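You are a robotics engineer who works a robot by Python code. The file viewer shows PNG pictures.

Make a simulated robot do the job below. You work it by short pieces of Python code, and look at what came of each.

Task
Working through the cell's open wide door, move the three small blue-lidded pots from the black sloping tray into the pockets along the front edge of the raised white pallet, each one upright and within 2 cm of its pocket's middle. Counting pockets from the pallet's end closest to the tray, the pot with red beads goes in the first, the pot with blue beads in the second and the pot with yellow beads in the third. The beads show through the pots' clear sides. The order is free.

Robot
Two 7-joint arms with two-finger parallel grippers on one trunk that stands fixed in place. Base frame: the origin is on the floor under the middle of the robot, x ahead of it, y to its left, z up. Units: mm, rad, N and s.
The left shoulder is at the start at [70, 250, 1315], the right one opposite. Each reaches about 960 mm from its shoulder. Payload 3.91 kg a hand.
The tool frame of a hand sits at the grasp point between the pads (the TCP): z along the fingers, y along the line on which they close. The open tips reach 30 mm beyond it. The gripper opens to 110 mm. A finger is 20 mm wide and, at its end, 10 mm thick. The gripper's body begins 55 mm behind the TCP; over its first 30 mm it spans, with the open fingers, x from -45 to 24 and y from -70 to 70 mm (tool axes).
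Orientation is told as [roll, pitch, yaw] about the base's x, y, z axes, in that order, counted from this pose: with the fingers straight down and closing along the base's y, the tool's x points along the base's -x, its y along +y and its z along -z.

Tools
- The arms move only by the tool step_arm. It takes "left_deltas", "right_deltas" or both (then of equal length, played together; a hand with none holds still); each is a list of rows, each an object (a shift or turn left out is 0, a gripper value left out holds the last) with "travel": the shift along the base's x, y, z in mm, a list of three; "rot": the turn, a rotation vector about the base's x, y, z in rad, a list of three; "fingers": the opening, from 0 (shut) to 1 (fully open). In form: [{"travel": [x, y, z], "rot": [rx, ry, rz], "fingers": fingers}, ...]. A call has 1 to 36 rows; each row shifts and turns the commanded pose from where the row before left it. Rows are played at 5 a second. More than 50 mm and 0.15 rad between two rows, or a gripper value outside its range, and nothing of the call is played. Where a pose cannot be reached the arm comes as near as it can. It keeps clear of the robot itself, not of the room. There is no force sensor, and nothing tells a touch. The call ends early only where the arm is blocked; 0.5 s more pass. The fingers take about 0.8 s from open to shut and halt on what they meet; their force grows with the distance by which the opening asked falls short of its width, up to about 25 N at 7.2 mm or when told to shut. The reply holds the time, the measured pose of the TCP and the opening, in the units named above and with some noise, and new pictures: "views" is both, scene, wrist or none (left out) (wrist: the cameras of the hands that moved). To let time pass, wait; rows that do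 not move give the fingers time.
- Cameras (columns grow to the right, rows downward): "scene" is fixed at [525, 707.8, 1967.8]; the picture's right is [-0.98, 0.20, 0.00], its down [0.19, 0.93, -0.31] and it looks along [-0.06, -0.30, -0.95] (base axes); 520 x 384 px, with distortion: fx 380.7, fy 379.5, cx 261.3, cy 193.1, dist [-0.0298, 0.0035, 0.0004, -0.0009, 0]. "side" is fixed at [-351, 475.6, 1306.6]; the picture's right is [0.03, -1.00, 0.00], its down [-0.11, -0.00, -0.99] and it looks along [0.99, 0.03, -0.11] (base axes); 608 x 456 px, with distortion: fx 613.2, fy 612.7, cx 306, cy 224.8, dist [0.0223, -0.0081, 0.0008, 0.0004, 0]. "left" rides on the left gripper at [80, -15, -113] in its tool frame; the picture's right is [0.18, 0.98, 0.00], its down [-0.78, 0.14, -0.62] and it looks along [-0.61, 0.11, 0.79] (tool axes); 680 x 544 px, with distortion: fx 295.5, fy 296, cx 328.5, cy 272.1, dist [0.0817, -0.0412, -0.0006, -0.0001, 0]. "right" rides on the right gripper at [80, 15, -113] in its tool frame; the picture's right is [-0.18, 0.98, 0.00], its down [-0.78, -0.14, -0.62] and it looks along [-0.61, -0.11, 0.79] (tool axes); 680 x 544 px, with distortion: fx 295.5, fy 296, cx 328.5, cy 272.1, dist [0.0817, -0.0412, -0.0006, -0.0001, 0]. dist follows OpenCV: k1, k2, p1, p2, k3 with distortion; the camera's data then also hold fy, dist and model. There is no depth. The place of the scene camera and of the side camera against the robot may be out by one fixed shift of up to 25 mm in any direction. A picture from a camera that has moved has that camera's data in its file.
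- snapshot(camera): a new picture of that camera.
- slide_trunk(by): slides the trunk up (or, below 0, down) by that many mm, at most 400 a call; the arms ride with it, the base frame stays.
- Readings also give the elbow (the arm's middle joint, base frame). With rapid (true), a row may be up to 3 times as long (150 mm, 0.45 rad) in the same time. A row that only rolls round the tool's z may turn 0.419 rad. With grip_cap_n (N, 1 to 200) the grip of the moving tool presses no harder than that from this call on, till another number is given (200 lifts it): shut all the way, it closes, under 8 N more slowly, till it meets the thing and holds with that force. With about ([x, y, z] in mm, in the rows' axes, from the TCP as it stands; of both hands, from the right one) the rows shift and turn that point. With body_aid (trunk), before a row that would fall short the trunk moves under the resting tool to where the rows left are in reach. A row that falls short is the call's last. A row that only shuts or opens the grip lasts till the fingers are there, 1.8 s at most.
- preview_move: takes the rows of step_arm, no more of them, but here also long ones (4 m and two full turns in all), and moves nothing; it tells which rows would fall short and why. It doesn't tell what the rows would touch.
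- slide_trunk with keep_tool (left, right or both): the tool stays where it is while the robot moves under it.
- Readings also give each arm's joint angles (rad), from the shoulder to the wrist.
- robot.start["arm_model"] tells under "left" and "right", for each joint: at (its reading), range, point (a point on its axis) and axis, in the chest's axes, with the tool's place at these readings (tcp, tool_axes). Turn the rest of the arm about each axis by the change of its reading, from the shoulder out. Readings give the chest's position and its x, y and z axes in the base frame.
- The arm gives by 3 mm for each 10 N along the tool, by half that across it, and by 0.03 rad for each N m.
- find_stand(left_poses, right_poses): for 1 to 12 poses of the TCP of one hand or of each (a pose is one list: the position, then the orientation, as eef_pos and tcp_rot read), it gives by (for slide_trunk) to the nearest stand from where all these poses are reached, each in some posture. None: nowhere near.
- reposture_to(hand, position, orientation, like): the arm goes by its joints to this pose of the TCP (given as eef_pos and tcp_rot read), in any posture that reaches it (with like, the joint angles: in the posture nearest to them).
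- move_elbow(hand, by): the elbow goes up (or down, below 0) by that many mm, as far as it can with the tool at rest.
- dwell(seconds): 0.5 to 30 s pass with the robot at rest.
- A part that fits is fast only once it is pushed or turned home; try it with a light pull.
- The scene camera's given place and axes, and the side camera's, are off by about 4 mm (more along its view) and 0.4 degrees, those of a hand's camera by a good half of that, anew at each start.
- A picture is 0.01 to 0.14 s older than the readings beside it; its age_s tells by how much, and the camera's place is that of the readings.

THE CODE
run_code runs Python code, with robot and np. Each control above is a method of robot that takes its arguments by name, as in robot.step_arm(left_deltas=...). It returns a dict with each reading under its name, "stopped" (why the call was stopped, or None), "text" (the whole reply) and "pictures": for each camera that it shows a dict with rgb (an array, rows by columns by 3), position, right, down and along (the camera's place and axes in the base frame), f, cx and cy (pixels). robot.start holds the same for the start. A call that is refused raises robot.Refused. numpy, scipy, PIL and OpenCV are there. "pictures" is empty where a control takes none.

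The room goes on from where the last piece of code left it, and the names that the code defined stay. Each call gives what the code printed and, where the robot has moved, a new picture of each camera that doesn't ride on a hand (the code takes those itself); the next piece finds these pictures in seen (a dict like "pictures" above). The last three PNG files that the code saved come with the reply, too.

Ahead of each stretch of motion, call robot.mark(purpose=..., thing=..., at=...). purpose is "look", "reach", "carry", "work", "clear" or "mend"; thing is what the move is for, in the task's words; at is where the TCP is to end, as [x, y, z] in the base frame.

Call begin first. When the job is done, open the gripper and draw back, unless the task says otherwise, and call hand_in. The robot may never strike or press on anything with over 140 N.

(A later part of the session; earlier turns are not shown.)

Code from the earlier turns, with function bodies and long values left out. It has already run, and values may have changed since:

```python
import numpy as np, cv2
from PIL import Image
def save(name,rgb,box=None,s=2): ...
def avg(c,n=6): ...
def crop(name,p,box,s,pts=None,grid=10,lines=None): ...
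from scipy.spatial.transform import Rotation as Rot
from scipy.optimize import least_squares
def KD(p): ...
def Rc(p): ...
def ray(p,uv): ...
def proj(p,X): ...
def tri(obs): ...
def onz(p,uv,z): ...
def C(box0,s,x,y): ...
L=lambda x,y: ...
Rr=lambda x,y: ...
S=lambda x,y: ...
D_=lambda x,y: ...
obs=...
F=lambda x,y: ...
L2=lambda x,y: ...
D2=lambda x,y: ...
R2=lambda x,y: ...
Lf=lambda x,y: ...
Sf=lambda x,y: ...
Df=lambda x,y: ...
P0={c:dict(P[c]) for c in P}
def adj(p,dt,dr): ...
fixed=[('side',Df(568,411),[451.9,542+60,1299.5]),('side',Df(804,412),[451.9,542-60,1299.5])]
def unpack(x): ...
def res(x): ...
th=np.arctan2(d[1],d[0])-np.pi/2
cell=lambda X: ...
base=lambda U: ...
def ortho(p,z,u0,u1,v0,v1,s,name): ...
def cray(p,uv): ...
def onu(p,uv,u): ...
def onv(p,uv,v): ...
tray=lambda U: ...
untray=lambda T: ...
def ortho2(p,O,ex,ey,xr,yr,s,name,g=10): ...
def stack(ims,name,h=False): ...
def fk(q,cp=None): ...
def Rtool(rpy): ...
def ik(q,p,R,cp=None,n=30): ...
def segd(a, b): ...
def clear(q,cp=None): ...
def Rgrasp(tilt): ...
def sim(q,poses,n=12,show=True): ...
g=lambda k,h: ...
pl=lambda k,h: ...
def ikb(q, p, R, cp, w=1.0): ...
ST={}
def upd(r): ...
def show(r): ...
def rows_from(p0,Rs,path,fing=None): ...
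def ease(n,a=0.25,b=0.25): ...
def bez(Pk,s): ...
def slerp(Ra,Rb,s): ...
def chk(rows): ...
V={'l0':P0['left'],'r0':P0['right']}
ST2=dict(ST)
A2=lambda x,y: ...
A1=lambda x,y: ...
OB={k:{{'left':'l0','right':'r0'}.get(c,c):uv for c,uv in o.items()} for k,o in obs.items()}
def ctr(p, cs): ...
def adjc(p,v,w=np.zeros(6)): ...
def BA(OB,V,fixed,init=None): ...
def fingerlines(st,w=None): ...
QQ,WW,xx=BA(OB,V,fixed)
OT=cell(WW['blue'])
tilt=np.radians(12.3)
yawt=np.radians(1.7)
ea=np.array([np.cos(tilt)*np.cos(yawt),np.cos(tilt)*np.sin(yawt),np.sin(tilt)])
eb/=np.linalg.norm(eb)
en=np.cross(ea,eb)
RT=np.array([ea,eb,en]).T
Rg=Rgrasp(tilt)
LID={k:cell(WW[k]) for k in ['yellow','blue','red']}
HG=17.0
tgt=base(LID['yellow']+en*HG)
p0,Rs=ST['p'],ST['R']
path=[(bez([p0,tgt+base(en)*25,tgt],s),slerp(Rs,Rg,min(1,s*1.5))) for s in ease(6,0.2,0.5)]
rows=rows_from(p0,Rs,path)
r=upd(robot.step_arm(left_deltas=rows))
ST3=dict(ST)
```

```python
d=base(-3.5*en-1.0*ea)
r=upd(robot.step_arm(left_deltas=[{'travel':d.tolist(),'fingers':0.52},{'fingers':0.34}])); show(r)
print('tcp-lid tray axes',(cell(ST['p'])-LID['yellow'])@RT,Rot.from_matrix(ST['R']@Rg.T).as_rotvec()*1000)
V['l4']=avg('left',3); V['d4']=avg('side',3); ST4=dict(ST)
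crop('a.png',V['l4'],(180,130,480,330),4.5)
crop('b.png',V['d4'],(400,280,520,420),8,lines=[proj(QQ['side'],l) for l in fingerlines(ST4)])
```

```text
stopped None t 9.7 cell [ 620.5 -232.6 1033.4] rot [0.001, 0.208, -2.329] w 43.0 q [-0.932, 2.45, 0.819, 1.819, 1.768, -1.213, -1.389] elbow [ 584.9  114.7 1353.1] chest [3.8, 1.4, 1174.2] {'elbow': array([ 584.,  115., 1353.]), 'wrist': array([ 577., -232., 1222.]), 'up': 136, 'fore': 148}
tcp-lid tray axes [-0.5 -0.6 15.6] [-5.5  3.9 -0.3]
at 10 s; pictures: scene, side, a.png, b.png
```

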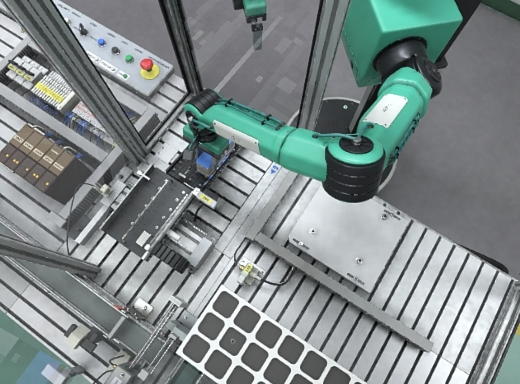

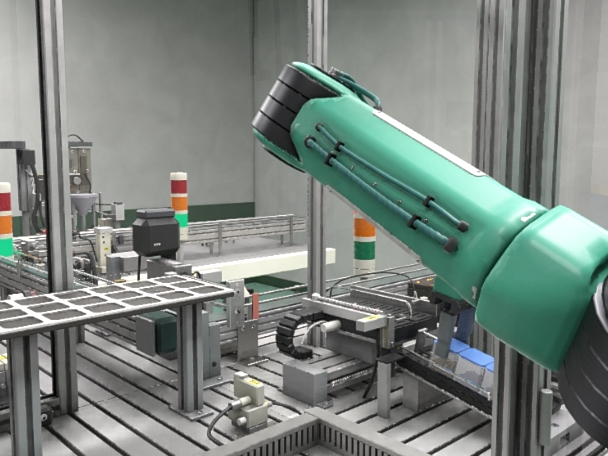

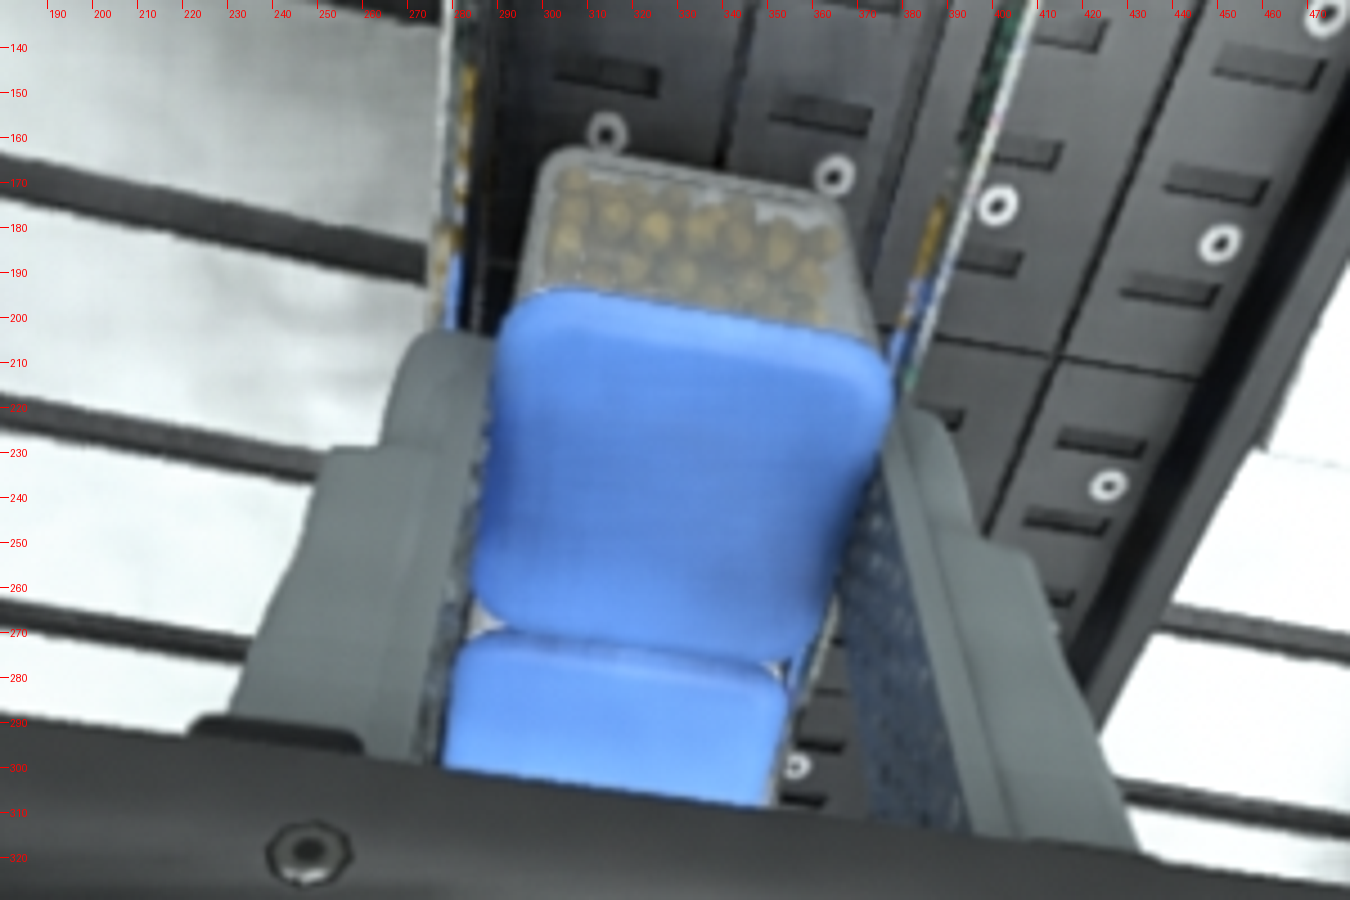

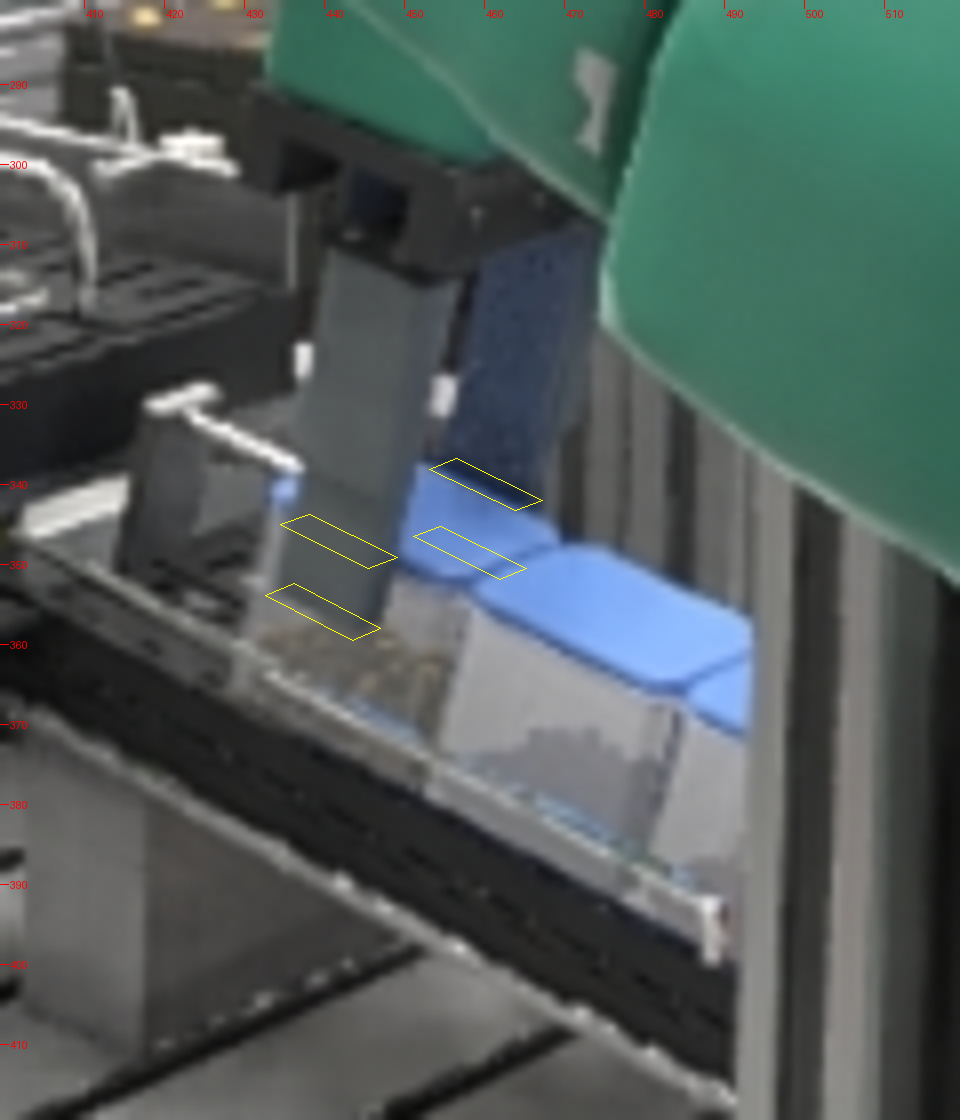

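```python
r=robot.snapshot(camera='left'); print([k for k in r])
print([robot.snapshot(camera='left')['pictures']['left']['position'] for _ in range(5)])
Rp=Rtool([0,0,th-np.pi/2])
def arcpath(Pk,n,a=0.2,b=0.3):
    t=np.linspace(0,1,400); X=np.array([bez(Pk,s) for s in t]); L=np.r_[0,np.cumsum(np.linalg.norm(np.diff(X,axis=0),axis=1))]
    ss=ease(n,a,b); return np.array([[np.interp(s*L[-1],L,X[:,i]) for i in range(3)] for s in ss]),ss,L[-1]
def sm(s,a,b):
    x=np.clip((s-a)/(b-a),0,1); return 0.5*x+0.5*x*x*(3-2*x)
def carry_path(pk,hover=22,n=24):
    c0=cell(ST['p']); ce=cell(WW[pk])+[0,0,65+hover]
    Pk=[c0,c0+[0,0,170],c0+[0,0,200],np.array([700,-100,1200]),np.r_[ce[0]-25,ce[1]-30,1235],ce]
    X,ss,Ln=arcpath(Pk,n,0.25,0.25)
    return [(base(x),slerp(ST['R'],Rp,sm(s,0.12,0.95))) for x,s in zip(X,ss)],base(ce)
path,pe=carry_path('p31')
for p,R in path: print(cell(p),'bottom',cell(p+R@[0,0,65]))
rows=rows_from(ST['p'],ST['R'],path); print(chk(rows)); print(robot.preview_move(left_deltas=rows)['text'])
```

```text
['stopped', 'text', 'taken', 'pictures']
[array([ 631.6,  323.3, 1159.1]), array([ 631.6,  323.3, 1159.1]), array([ 631.6,  323.3, 1159.1]), array([ 631.6,  323.3, 1159.1]), array([ 631.6,  323.3, 1159.1])]
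[ 620.5 -232.6 1038.7] bottom [ 633.9 -232.3  975.1]
[ 620.5 -232.6 1049.3] bottom [ 633.9 -232.3  985.7]
[ 620.5 -232.6 1065.3] bottom [ 633.9 -232.2 1001.7]
[ 620.7 -232.2 1086.7] bottom [ 634.2 -231.9 1023.1]
[ 621.6 -230.8 1113.4] bottom [ 635.  -230.4 1049.8]
[ 624.6 -226.  1145. ] bottom [ 637.5 -225.2 1081.3]
[ 632.6 -213.8 1173.6] bottom [ 644.9 -212.6 1109.8]
[ 646.8 -192.6 1192.9] bottom [ 658.4 -190.9 1128.9]
[ 664.1 -167.5 1203.1] bottom [ 674.8 -165.3 1139. ]
[ 682.3 -141.5 1208.6] bottom [ 692.  -139.  1144.4]
[ 701.  -115.3 1211.7] bottom [ 709.6 -112.6 1147.3]
[ 719.9  -89.2 1213.4] bottom [ 727.3  -86.3 1148.9]
[ 738.9  -63.2 1214.3] bottom [ 745.2  -60.3 1149.6]
[ 758.2  -37.4 1214.6] bottom [ 763.3  -34.6 1149.9]
[ 777.6  -11.6 1214.5] bottom [ 781.6   -9.1 1149.7]
[ 797.1   14.1 1213.9] bottom [ 800.1   16.2 1149. ]
[ 816.7   39.7 1212.9] bottom [ 818.8   41.3 1147.9]
[ 836.5   65.1 1211.2] bottom [ 837.8   66.2 1146.2]
[ 856.3   90.3 1208.5] bottom [ 857.    90.9 1143.5]
[ 872.8  111.  1204.9] bottom [ 873.1  111.3 1139.9]
[ 885.9  127.3 1200.3] bottom [ 885.9  127.3 1135.3]
[ 895.4  139.  1194.9] bottom [ 895.4  139.  1129.9]
[ 901.2  146.  1189.4] bottom [ 901.2  146.  1124.4]
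[ 903.6  148.8 1185.7] bottom [ 903.6  148.8 1120.7]
(24, np.float64(32.3), np.float64(0.123))
every row is in reach
at 10 s; pictures: scene, side
```

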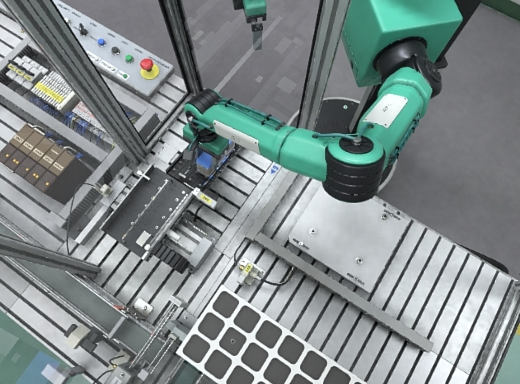

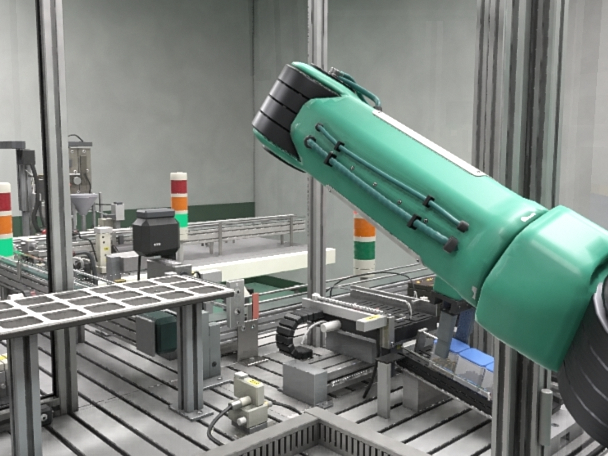

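```python
robot.mark(purpose='carry',thing='pot with yellow beads',at=(WW['p31']+[0,0,63]).tolist())
r=upd(robot.step_arm(left_deltas=rows)); show(r)
print('err',cell(ST['p']-pe),Rot.from_matrix(ST['R']@Rp.T).as_rotvec()*1000)
V['l5']=avg('left',3); V['d5']=avg('side',4); V['s5']=avg('scene',3); ST5=dict(ST)
crop('a.png',V['l5'],(140,20,540,330),3.5,grid=20)
crop('b.png',V['d5'],(60,200,240,340),7,lines=[proj(QQ['side'],l) for l in fingerlines(ST5)])
```

```text
stopped None t 15.3 cell [ 904.2  149.  1184.1] rot [-0.006, 0.002, -0.795] w 37.4 q [-0.62, 2.032, 0.579, 0.949, 1.925, -1.714, -1.127] elbow [ 561.8  293.6 1322.2] chest [4.7, 3.6, 1174.9] {'elbow': array([ 564.,  292., 1318.]), 'wrist': array([ 901.,  150., 1377.]), 'up': 200, 'fore': 335}
err [ 0.6  0.1 -1.6] [-2.8  5.7 -7.2]
at 15 s; pictures: scene, side, a.png, b.png
```

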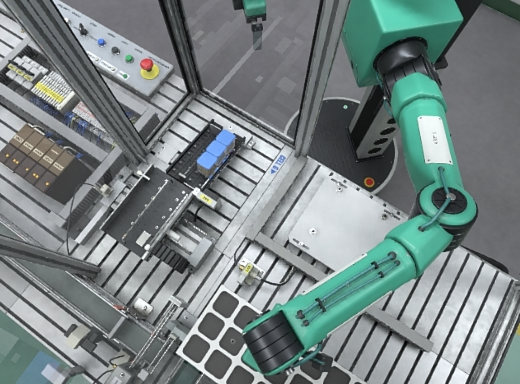

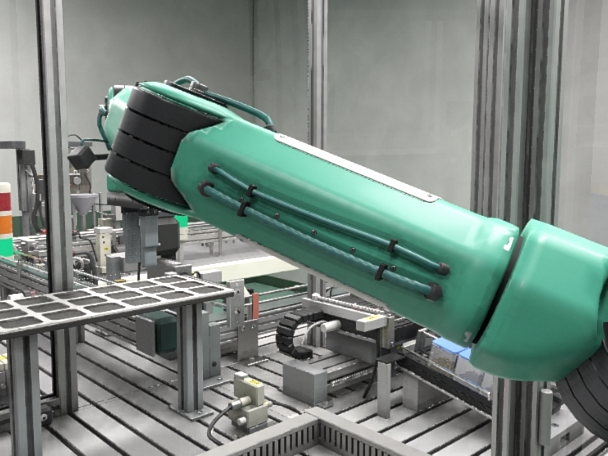

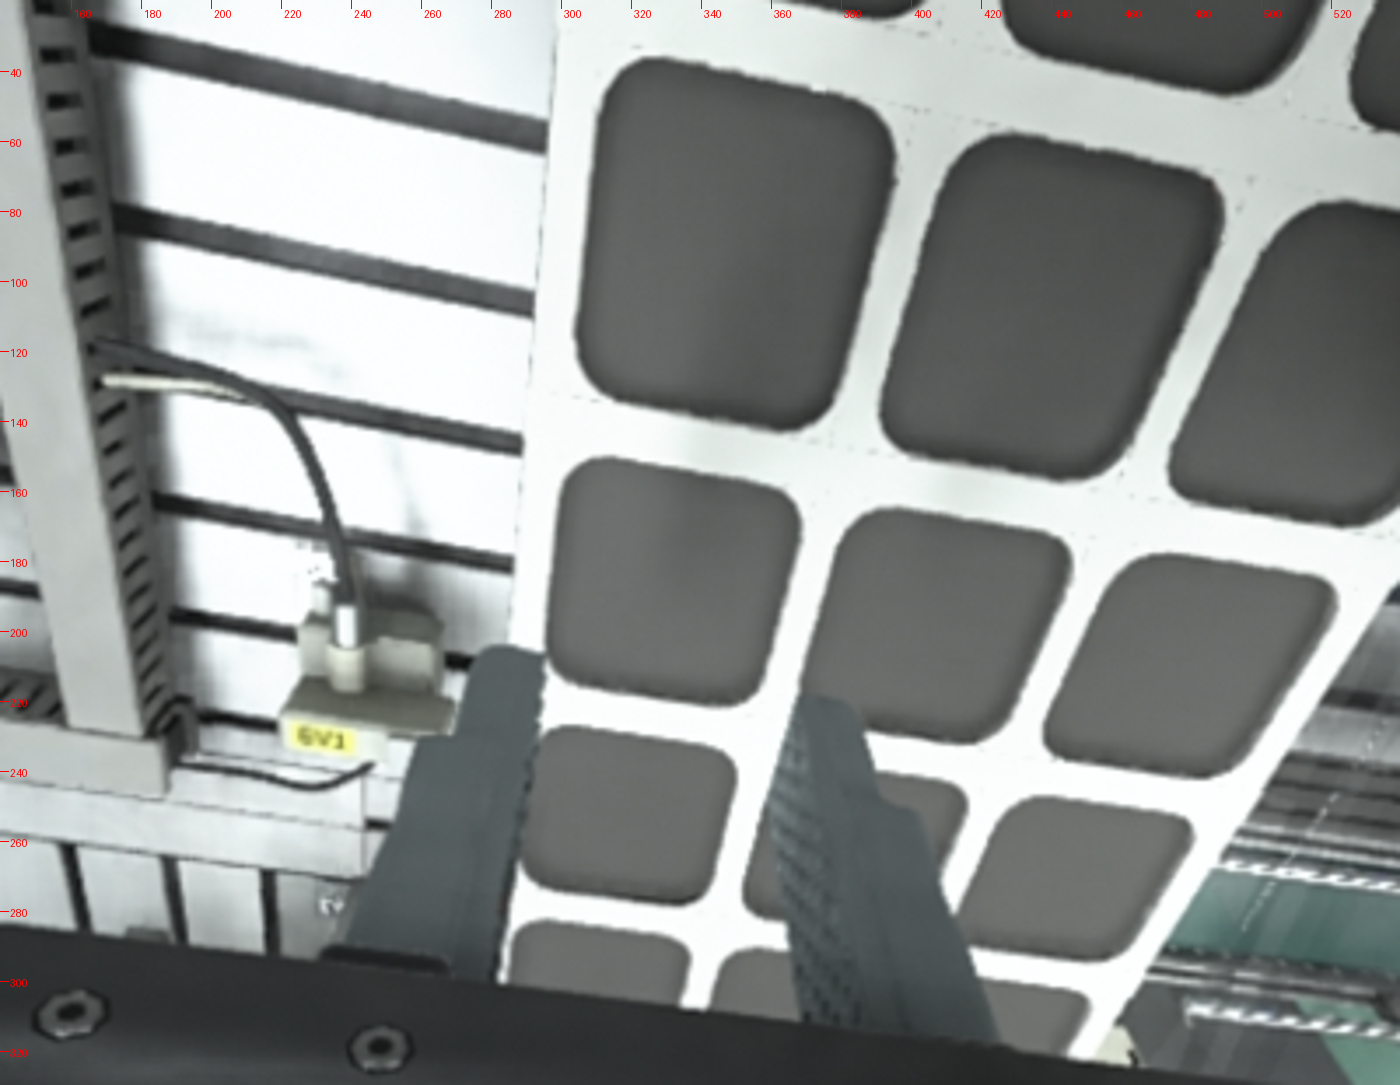

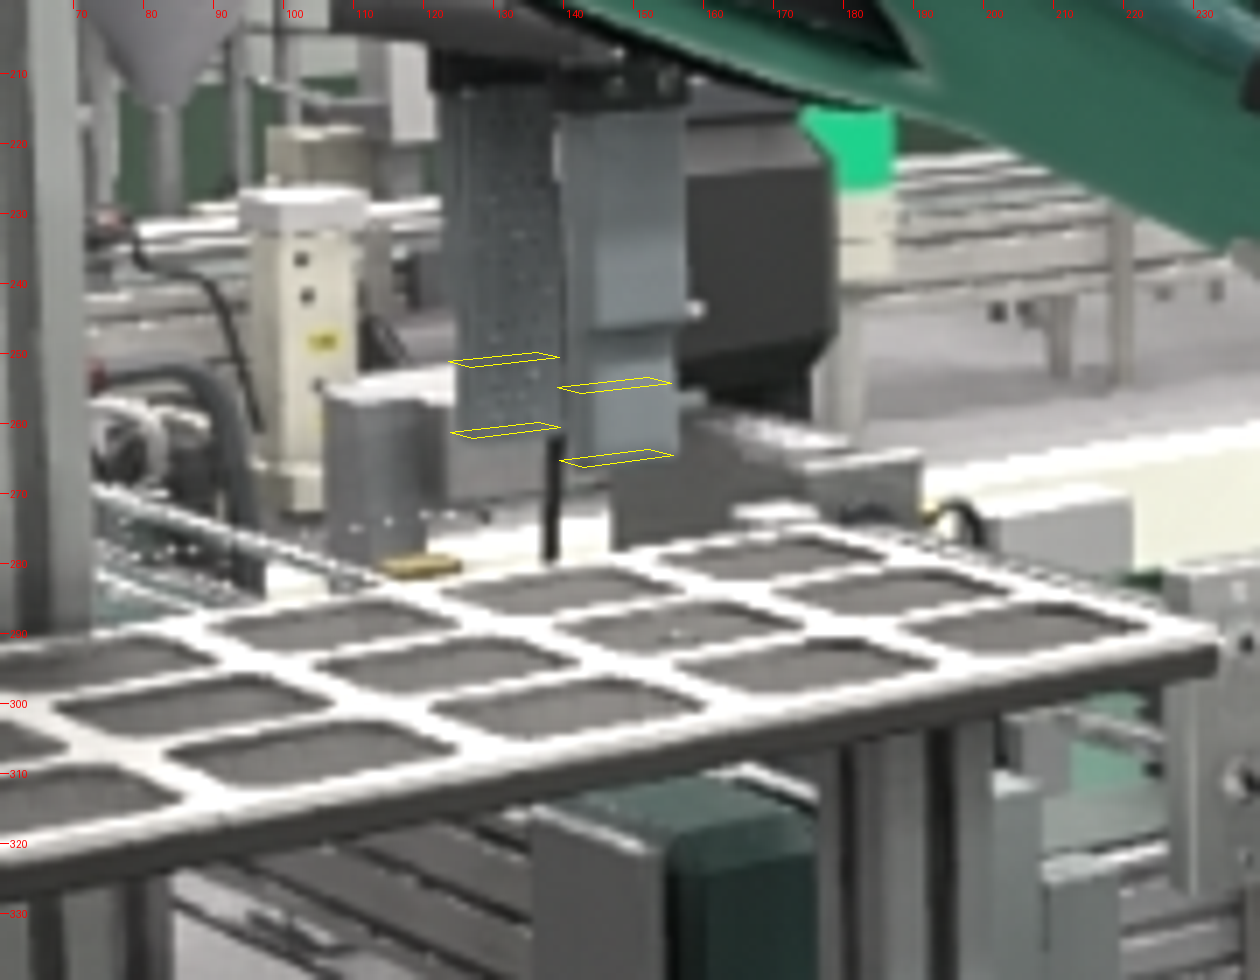

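```python
def cr(p,box,s):
    im=Image.fromarray(p['rgb']).crop(box); return im.resize((int(im.width*s),int(im.height*s)),Image.BICUBIC)
V['r5']=avg('right',4)
stack([cr(V['scene'],(175,115,255,195),9),cr(V['s5'],(175,115,255,195),9)],'a.png',h=True)
stack([cr(V['r1'],(440,110,640,310),4),cr(V['r5'],(440,110,640,310),4)],'b.png',h=True)
stack([cr(V['d3'],(415,320,485,390),10),cr(V['d4'],(415,320,485,390),10)],'c.png',h=True)
```

```text
at 15 s; pictures: a.png, b.png, c.png
```

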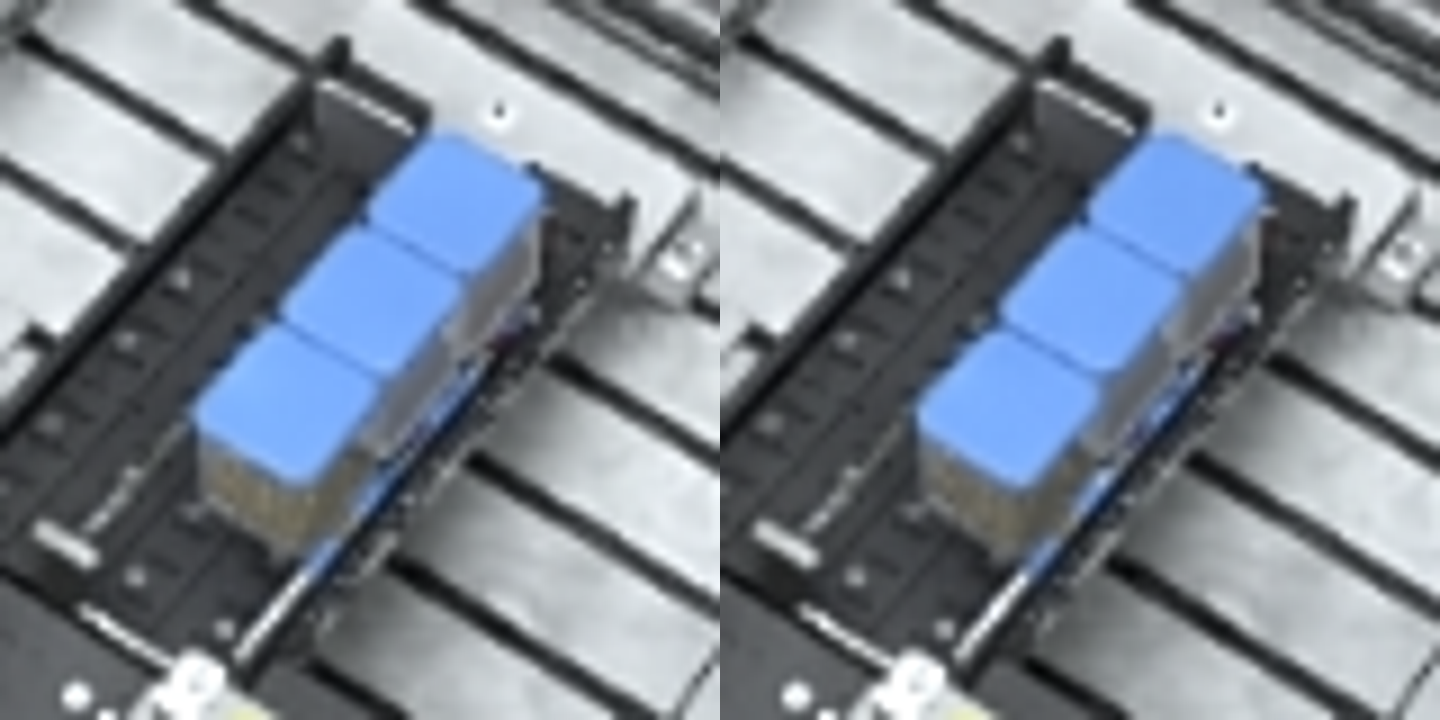

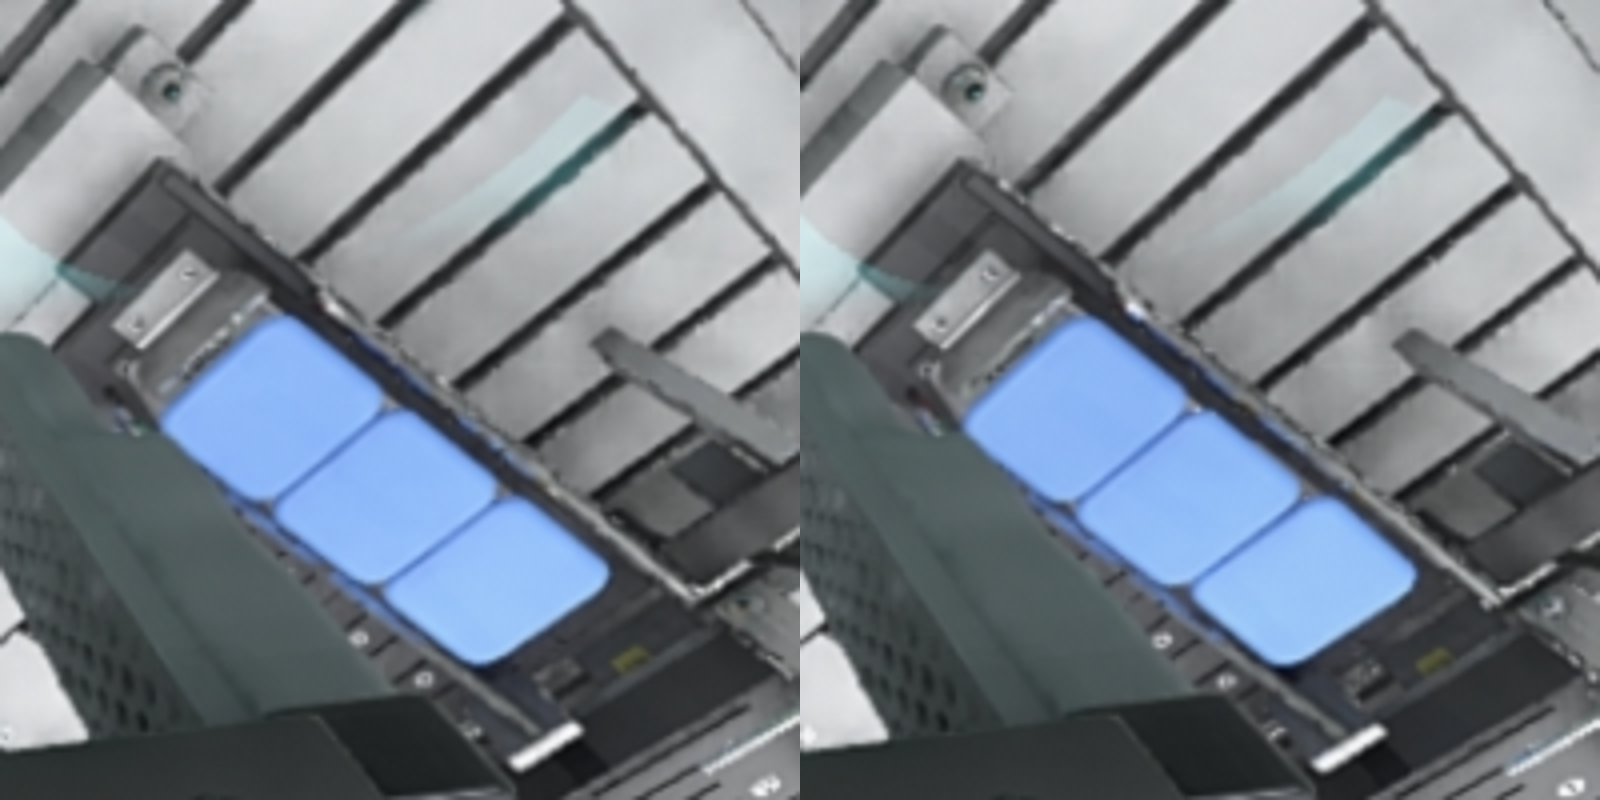

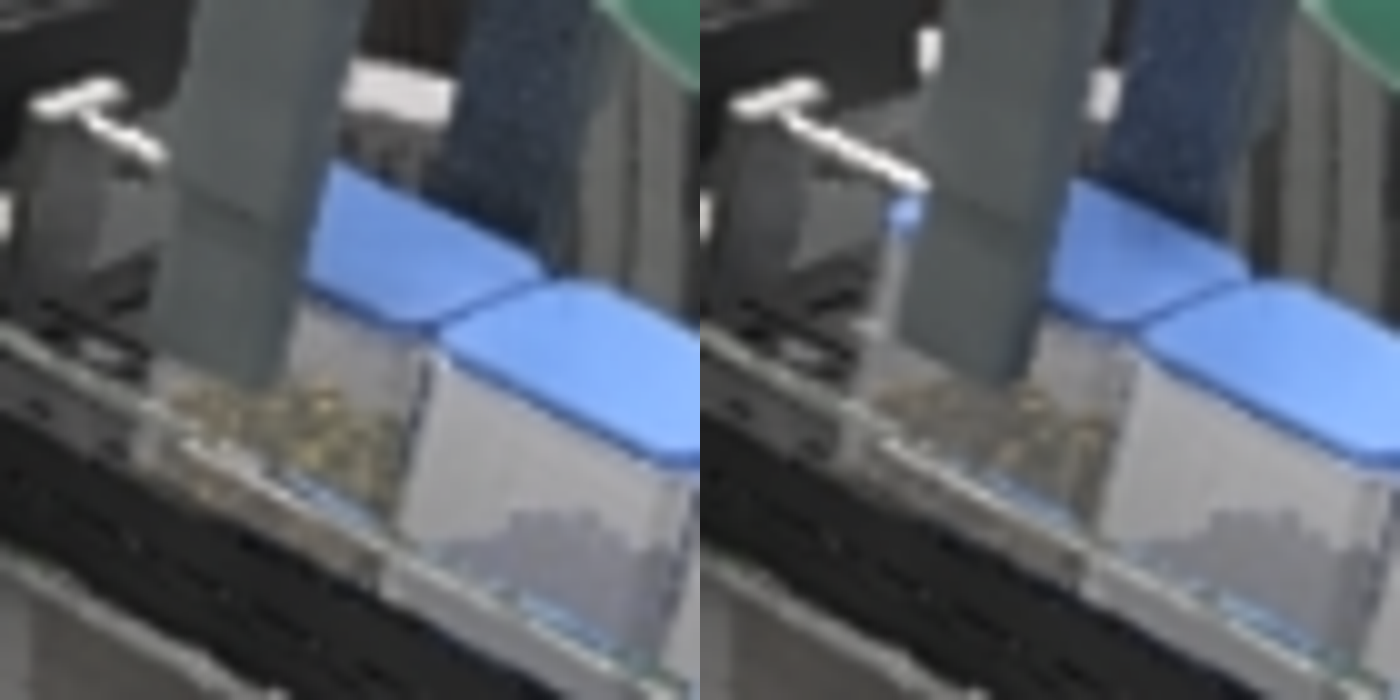

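```python
he=xx[15:21]
A3=lambda x,y:C((180,130),4.5,x,y); A5=lambda x,y:C((140,20),3.5,x,y)
OB.pop('sA'); OB.pop('sB')
OB['sE']={'l2':A2(592,113),'l3':A3(609,132)}
OB['sF']={'l2':A2(819,160),'l3':A3(834,174)}
OB['sG']={'l2':A2(982,191),'l3':A3(996,203),'l1':A1(817,1116)}
OB['sG'].pop('l1')
OB['yellow']['l3']=ctr(V['l3'],[A3(495,290),A3(890,352),A3(812,655),A3(460,615)])
OB['p31']['l5']=ctr(V['l5'],[A5(563,450),A5(810,489),A5(752,711),A5(543,681)])
OB['p41']['l5']=ctr(V['l5'],[A5(606,47),A5(912,108),A5(826,439),A5(571,394)])
OB['p21']['l5']=ctr(V['l5'],[A5(536,720),A5(744,749),A5(702,909),A5(519,887)])
OB['p42']['l5']=ctr(V['l5'],[A5(958,120),A5(1250,180),A5(1108,488),A5(867,445)])
OB['lab1']['l5']=A5(322,738)
QQ,WW,xx=BA(OB,V,fixed)
OT=cell(WW['blue'])
def tl(v,uv):
    o,d=cray(QQ[v],uv); o=tray(o); d=d@RT; return o,d
def line2(v,uv):
    o,d=tl(v,uv); return o[1:],d[1:]/np.linalg.norm(d[1:])
def isect(ls):
    A=np.zeros((2,2)); b=np.zeros(2)
    for o,d in ls: M=np.eye(2)-np.outer(d,d); A+=M; b+=M@o
    return np.linalg.solve(A,b)
print('divider',isect([line2('l3',A3(968,195)),line2('l1',A1(750,1212))]),isect([line2('l2',A2(940,175)),line2('l0',L(815,1120))]))
print('lid far edge',isect([line2('l3',A3(858,490)),line2('l1',A1(470,1062))]))
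print('left rail',isect([line2('l3',A3(448,100)),line2('l1',A1(1040,1015))]))
print('tips at grip',[(tray(cell(ST4['p']+ST4['R']@np.array([0,s*21.5,30])))) for s in (1,-1)], 'yellow',tray(cell(WW['yellow'])))
crop('a.png',V['l4'],(250,180,410,300),9)
crop('b.png',V['l0'] ,(330,200,530,340),7)
```

```text
cost 28.093486744042842 shift [16.   1.5  1.3] left he [-1.2  0.6 -3.4 -7.6  2.9  2.7]
red [ 534.4 -234.   998.7] {'l0': [-0.0, 0.2], 'r0': [-0.1, -0.1], 'scene': [0.2, 0.0]}
blue [ 579.3 -233.3 1009.1] {'l0': [-0.1, 0.3], 'r0': [-0.1, 0.2], 'scene': [-0.1, 0.1], 'side': [-0.1, 0.0], 'l2': [-0.1, -0.1], 'l1': [-0.1, -0.4]}
yellow [ 623.9 -231.7 1018.3] {'l0': [-0.4, 0.6], 'r0': [-0.4, 0.3], 'scene': [-0.0, -0.1], 'side': [-0.2, 0.3], 'l2': [0.1, 0.1], 'l1': [0.2, 0.1], 'l3': [-0.4, 0.0]}
hole [ 472.7 -268.7  925.8] {'l0': [-0.1, -0.1], 'r0': [0.0, -0.0], 'scene': [-0.2, 0.3]}
screw [ 478.6 -189.3  917. ] {'l0': [0.5, -0.6], 'r0': [0.2, 0.2], 'scene': [0.2, -0.4], 'l1': [0.2, 0.2], 'l2': [0.4, 1.7]}
p11 [ 904.1   35.5 1098.6] {'scene': [-0.1, 0.0], 'l0': [0.1, -0.0], 'side': [0.1, 0.0]}
p21 [ 904.5   91.8 1098.4] {'scene': [-0.1, -0.0], 'side': [-0.2, 0.0], 'l5': [-0.1, 0.0]}
p31 [ 904.3  148.2 1098.7] {'scene': [-0.0, -0.1], 'side': [-0.1, 0.1], 'l5': [0.0, 0.0]}
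p41 [ 904.4  204.6 1098.7] {'scene': [-0.1, -0.0], 'l0': [-0.1, 0.4], 'side': [-0.0, 0.1], 'l5': [-0.1, -0.2]}
p51 [ 904.2  261.3 1098.7] {'scene': [0.2, -0.1], 'l0': [-0.0, 0.1], 'side': [-0.1, 0.1]}
p12 [ 959.2   35.3 1098.5] {'scene': [-0.2, 0.0], 'l0': [0.2, -0.2], 'side': [0.1, -0.1]}
p42 [ 958.6  204.6 1098.4] {'scene': [0.0, -0.2], 'l0': [-0.2, 0.3], 'side': [0.0, -0.0], 'l5': [0.0, -0.2]}
p13 [1013.2   35.5 1098.5] {'scene': [0.0, -0.0], 'side': [0.0, -0.0]}
pc [ 873.6    2.8 1098. ] {'scene': [-0.7, 0.0], 'l0': [0.3, -0.6], 'side': [0.2, -0.7]}
tri [524.  -85.6 900.8] {'scene': [0.1, -0.1], 'l0': [-0.1, -0.3], 'r0': [0.2, -0.0], 'l1': [-0.2, 0.0], 'l2': [0.2, -1.2]}
lab2 [ 724.  -157.3 1054.8] {'scene': [-0.2, 0.8], 'r0': [0.0, -0.2], 'side': [0.4, -0.1]}
lab1 [801.6  20.5 972.3] {'scene': [1.1, 0.6], 'l0': [0.0, 0.3], 'side': [0.4, 0.1], 'l1': [0.2, -0.4], 'l5': [0.0, 0.6]}
legs1 [890.6  58.5 912.9] {'l0': [0.2, -0.1], 'l1': [-0.2, 0.1]}
legs2 [889.5 307.9 915.3] {'l0': [0.1, -0.3], 'l1': [-0.1, 0.2]}
bolt [608.4 110.3 847.5] {'l0': [-0.1, 0.0], 'l1': [0.0, -0.0]}
sC [ 685.2 -216.5  982. ] {'l2': [0.1, -0.0], 'r0': [0.1, -0.2], 'scene': [0.1, -0.0]}
sD [ 686.  -249.   983.4] {'l2': [0.1, -0.1], 'r0': [-0.0, -0.1], 'scene': [0.3, -0.3]}
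sE [ 657.2 -218.9  984.4] {'l2': [-0.0, -0.0], 'l3': [0.0, 0.0]}
sF [ 657.  -250.1  974.5] {'l2': [-0.3, 0.1], 'l3': [0.2, -0.1]}
sG [ 657.6 -273.2  974. ] {'l2': [-0.2, 0.2], 'l3': [0.2, -0.1]}
side [-0.1 -0.2]
side [-1.  -0.1]
divider [-28.2 -16.2] [-29.  -17.3]
lid far edge [-21.8   0.4]
left rail [ 30.8 -26.3]
tips at grip [array([ 45.2, -22.1, -15. ]), array([ 45.2,  20.9, -15. ])] yellow [45.6  0.2 -0.5]
at 15 s; pictures: a.png, b.png
```

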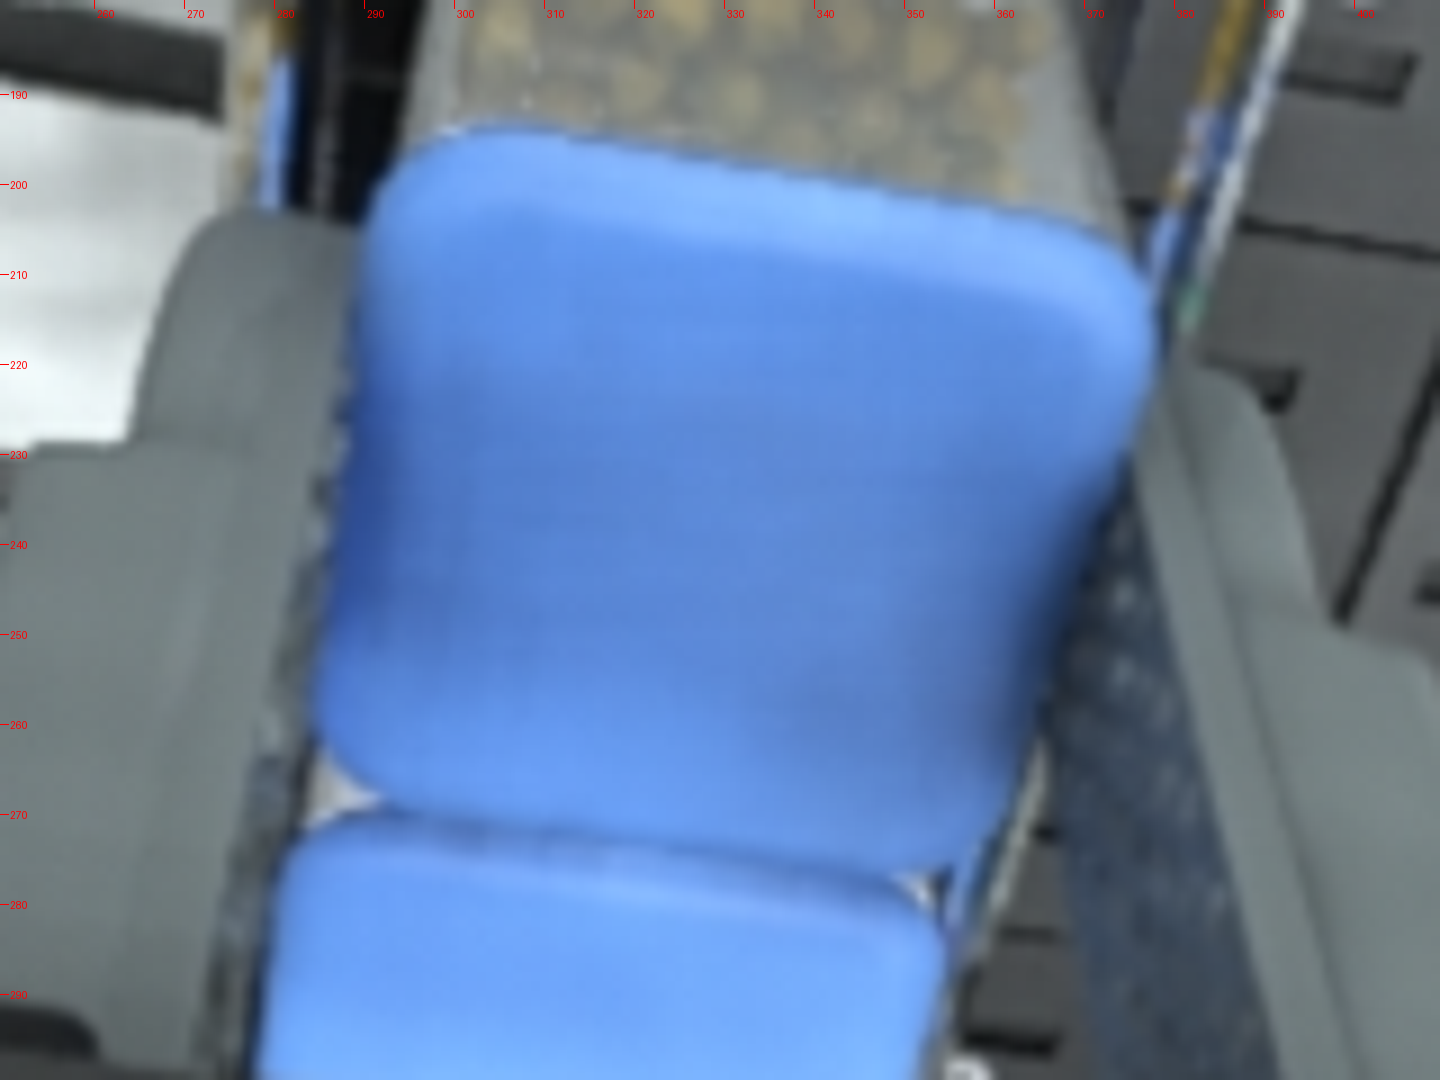

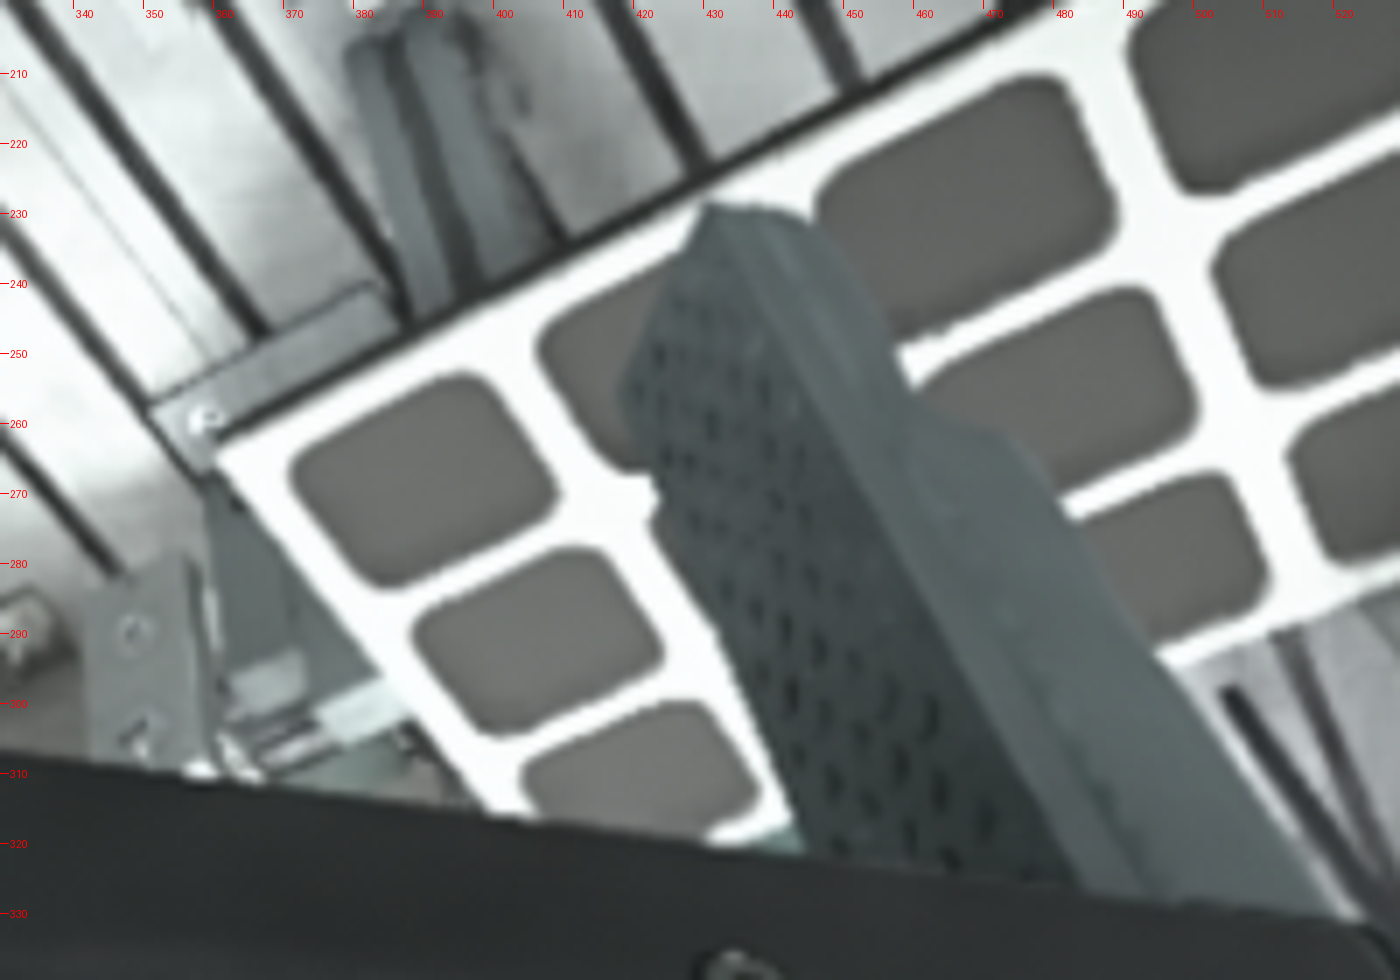

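```python
LID={k:cell(WW[k]) for k in ['yellow','blue','red']}
# yellow lid's new place from the right hand's camera (same place, before / after)
def lidmask_c(p,pq,c0):
    im=np.array(ortho2(dict(pq,rgb=p['rgb']),c0,ea,eb,(-23,30),(-30,30),5,None,g=1000)).astype(int)
    m=(im[...,2]>200)&(im[...,2]-im[...,0]>70); ys,xs=np.nonzero(m)
    return np.array([np.percentile(xs,99)/5-23,30-ys.mean()/5])
q1=adjc(V['r1'],xx[21:27])
print(lidmask_c(V['r1'],q1,LID['yellow']),lidmask_c(V['r5'],q1,LID['yellow']))
def reach_path(key,Rt,hg=16.0,n=22):
    c0=cell(ST['p']); ce=LID[key]+en*hg
    Pk=[c0,c0+[0,0,50],np.array([720,-90,1180]),ce+[0,0,150],ce+[0,0,130],ce]
    X,ss,Ln=arcpath(Pk,n,0.2,0.35)
    return [(base(x),slerp(ST['R'],Rt,sm(s,0.03,0.82))) for x,s in zip(X,ss)],base(ce),ss
path,tgt,ss=reach_path('yellow',Rg)
for p,R in path: print(cell(p),'tips',cell(p+R@[0,0,30]))
rows=rows_from(ST['p'],ST['R'],path,[0.34+0.28*min(1,s*2) if i>0 else 0.40 for i,s in enumerate(np.maximum(ss,0.11+0.03*np.arange(len(ss))))]); print(chk(rows),[round(x['fingers'],2) for x in rows]); print(robot.preview_move(left_deltas=rows)['text'])
```

```text
[20.8  0.9] [22.6  2. ]
[ 902.5  146.8 1190.8] tips [ 902.4  146.9 1160.8]
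[ 894.4  136.3 1197.9] tips [ 894.3  136.3 1167.9]
[ 880.6  118.2 1201.9] tips [ 880.6  118.4 1171.9]
[ 861.9   93.6 1203.5] tips [ 862.2   94.1 1173.5]
[ 841.    66.  1203.3] tips [ 841.7   66.8 1173.3]
[ 820.1   38.4 1201.8] tips [ 821.4   39.4 1171.9]
[ 799.4   10.8 1199.7] tips [ 801.2   12.1 1169.8]
[ 778.7  -16.8 1197. ] tips [ 781.1  -15.4 1167.1]
[ 758.   -44.4 1193.8] tips [ 761.2  -42.9 1164. ]
[ 737.5  -72.  1190.1] tips [ 741.3  -70.6 1160.4]
[ 717.   -99.6 1185.8] tips [ 721.5  -98.3 1156.1]
[ 696.7 -127.1 1180.5] tips [ 701.8 -126.  1150.9]
[ 676.6 -154.4 1173.7] tips [ 682.2 -153.6 1144.2]
[ 657.  -181.2 1164.1] tips [ 663.  -180.7 1134.7]
[ 638.9 -206.1 1148.5] tips [ 645.2 -205.8 1119.1]
[ 627.1 -222.7 1125.2] tips [ 633.4 -222.5 1095.9]
[ 622.4 -229.2 1099.9] tips [ 628.7 -229.1 1070.6]
[ 621.  -231.2 1077.8] tips [ 627.4 -231.  1048.5]
[ 620.6 -231.7 1060.1] tips [ 627.  -231.5 1030.8]
[ 620.5 -231.8 1046.9] tips [ 626.9 -231.6 1017.6]
[ 620.5 -231.8 1038.2] tips [ 626.9 -231.6 1008.9]
[ 620.5 -231.8 1034. ] tips [ 626.9 -231.6 1004.6]
(22, np.float64(34.6), np.float64(0.145)) [0.4, 0.42, 0.44, 0.45, 0.47, 0.49, 0.51, 0.55, 0.58, 0.61, 0.62, 0.62, 0.62, 0.62, 0.62, 0.62, 0.62, 0.62, 0.62, 0.62, 0.62, 0.62]
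every row is in reach
at 15 s; pictures: scene, side
```

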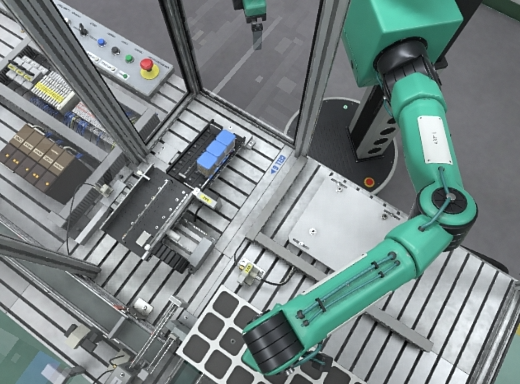

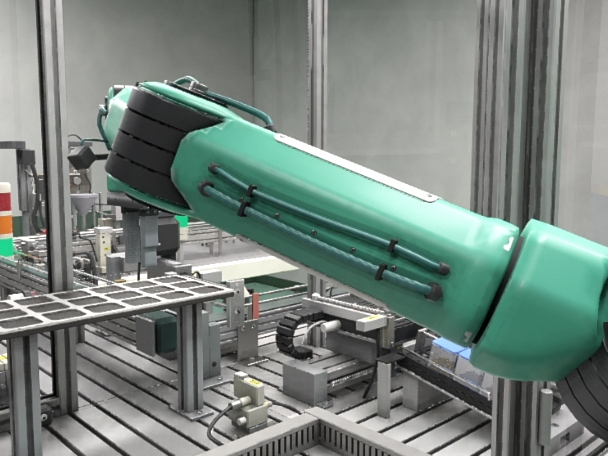

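```python
rows=rows_from(ST['p'],ST['R'],path,[0.62]+[None]*(len(path)-1))
robot.mark(purpose='mend',thing='pot with yellow beads',at=tgt.tolist())
r=upd(robot.step_arm(left_deltas=rows)); show(r)
print('tcp-lid tray axes',(cell(ST['p'])-LID['yellow'])@RT,Rot.from_matrix(ST['R']@Rg.T).as_rotvec()*1000)
V['l6']=avg('left',3); V['d6']=avg('side',3); ST6=dict(ST)
crop('a.png',V['l6'],(180,130,480,330),4.5)
stack([cr(V['d3'],(415,320,485,390),10),cr(V['d6'],(415,320,485,390),10)],'c.png',h=True)
```

```text
stopped None t 20.0 cell [ 621.3 -232.2 1034.3] rot [0.001, 0.213, -2.323] w 67.9 q [-0.918, 2.457, 0.803, 1.826, 1.772, -1.204, -1.377] elbow [ 583.5  112.7 1356.2] chest [5.6, 1.8, 1174.6] {'elbow': array([ 583.,  113., 1358.]), 'wrist': array([ 576., -232., 1223.]), 'up': 135, 'fore': 147}
tcp-lid tray axes [ 0.8 -0.4 16.2] [-1.9  0.4  5.7]
at 20 s; pictures: scene, side, a.png, c.png
```

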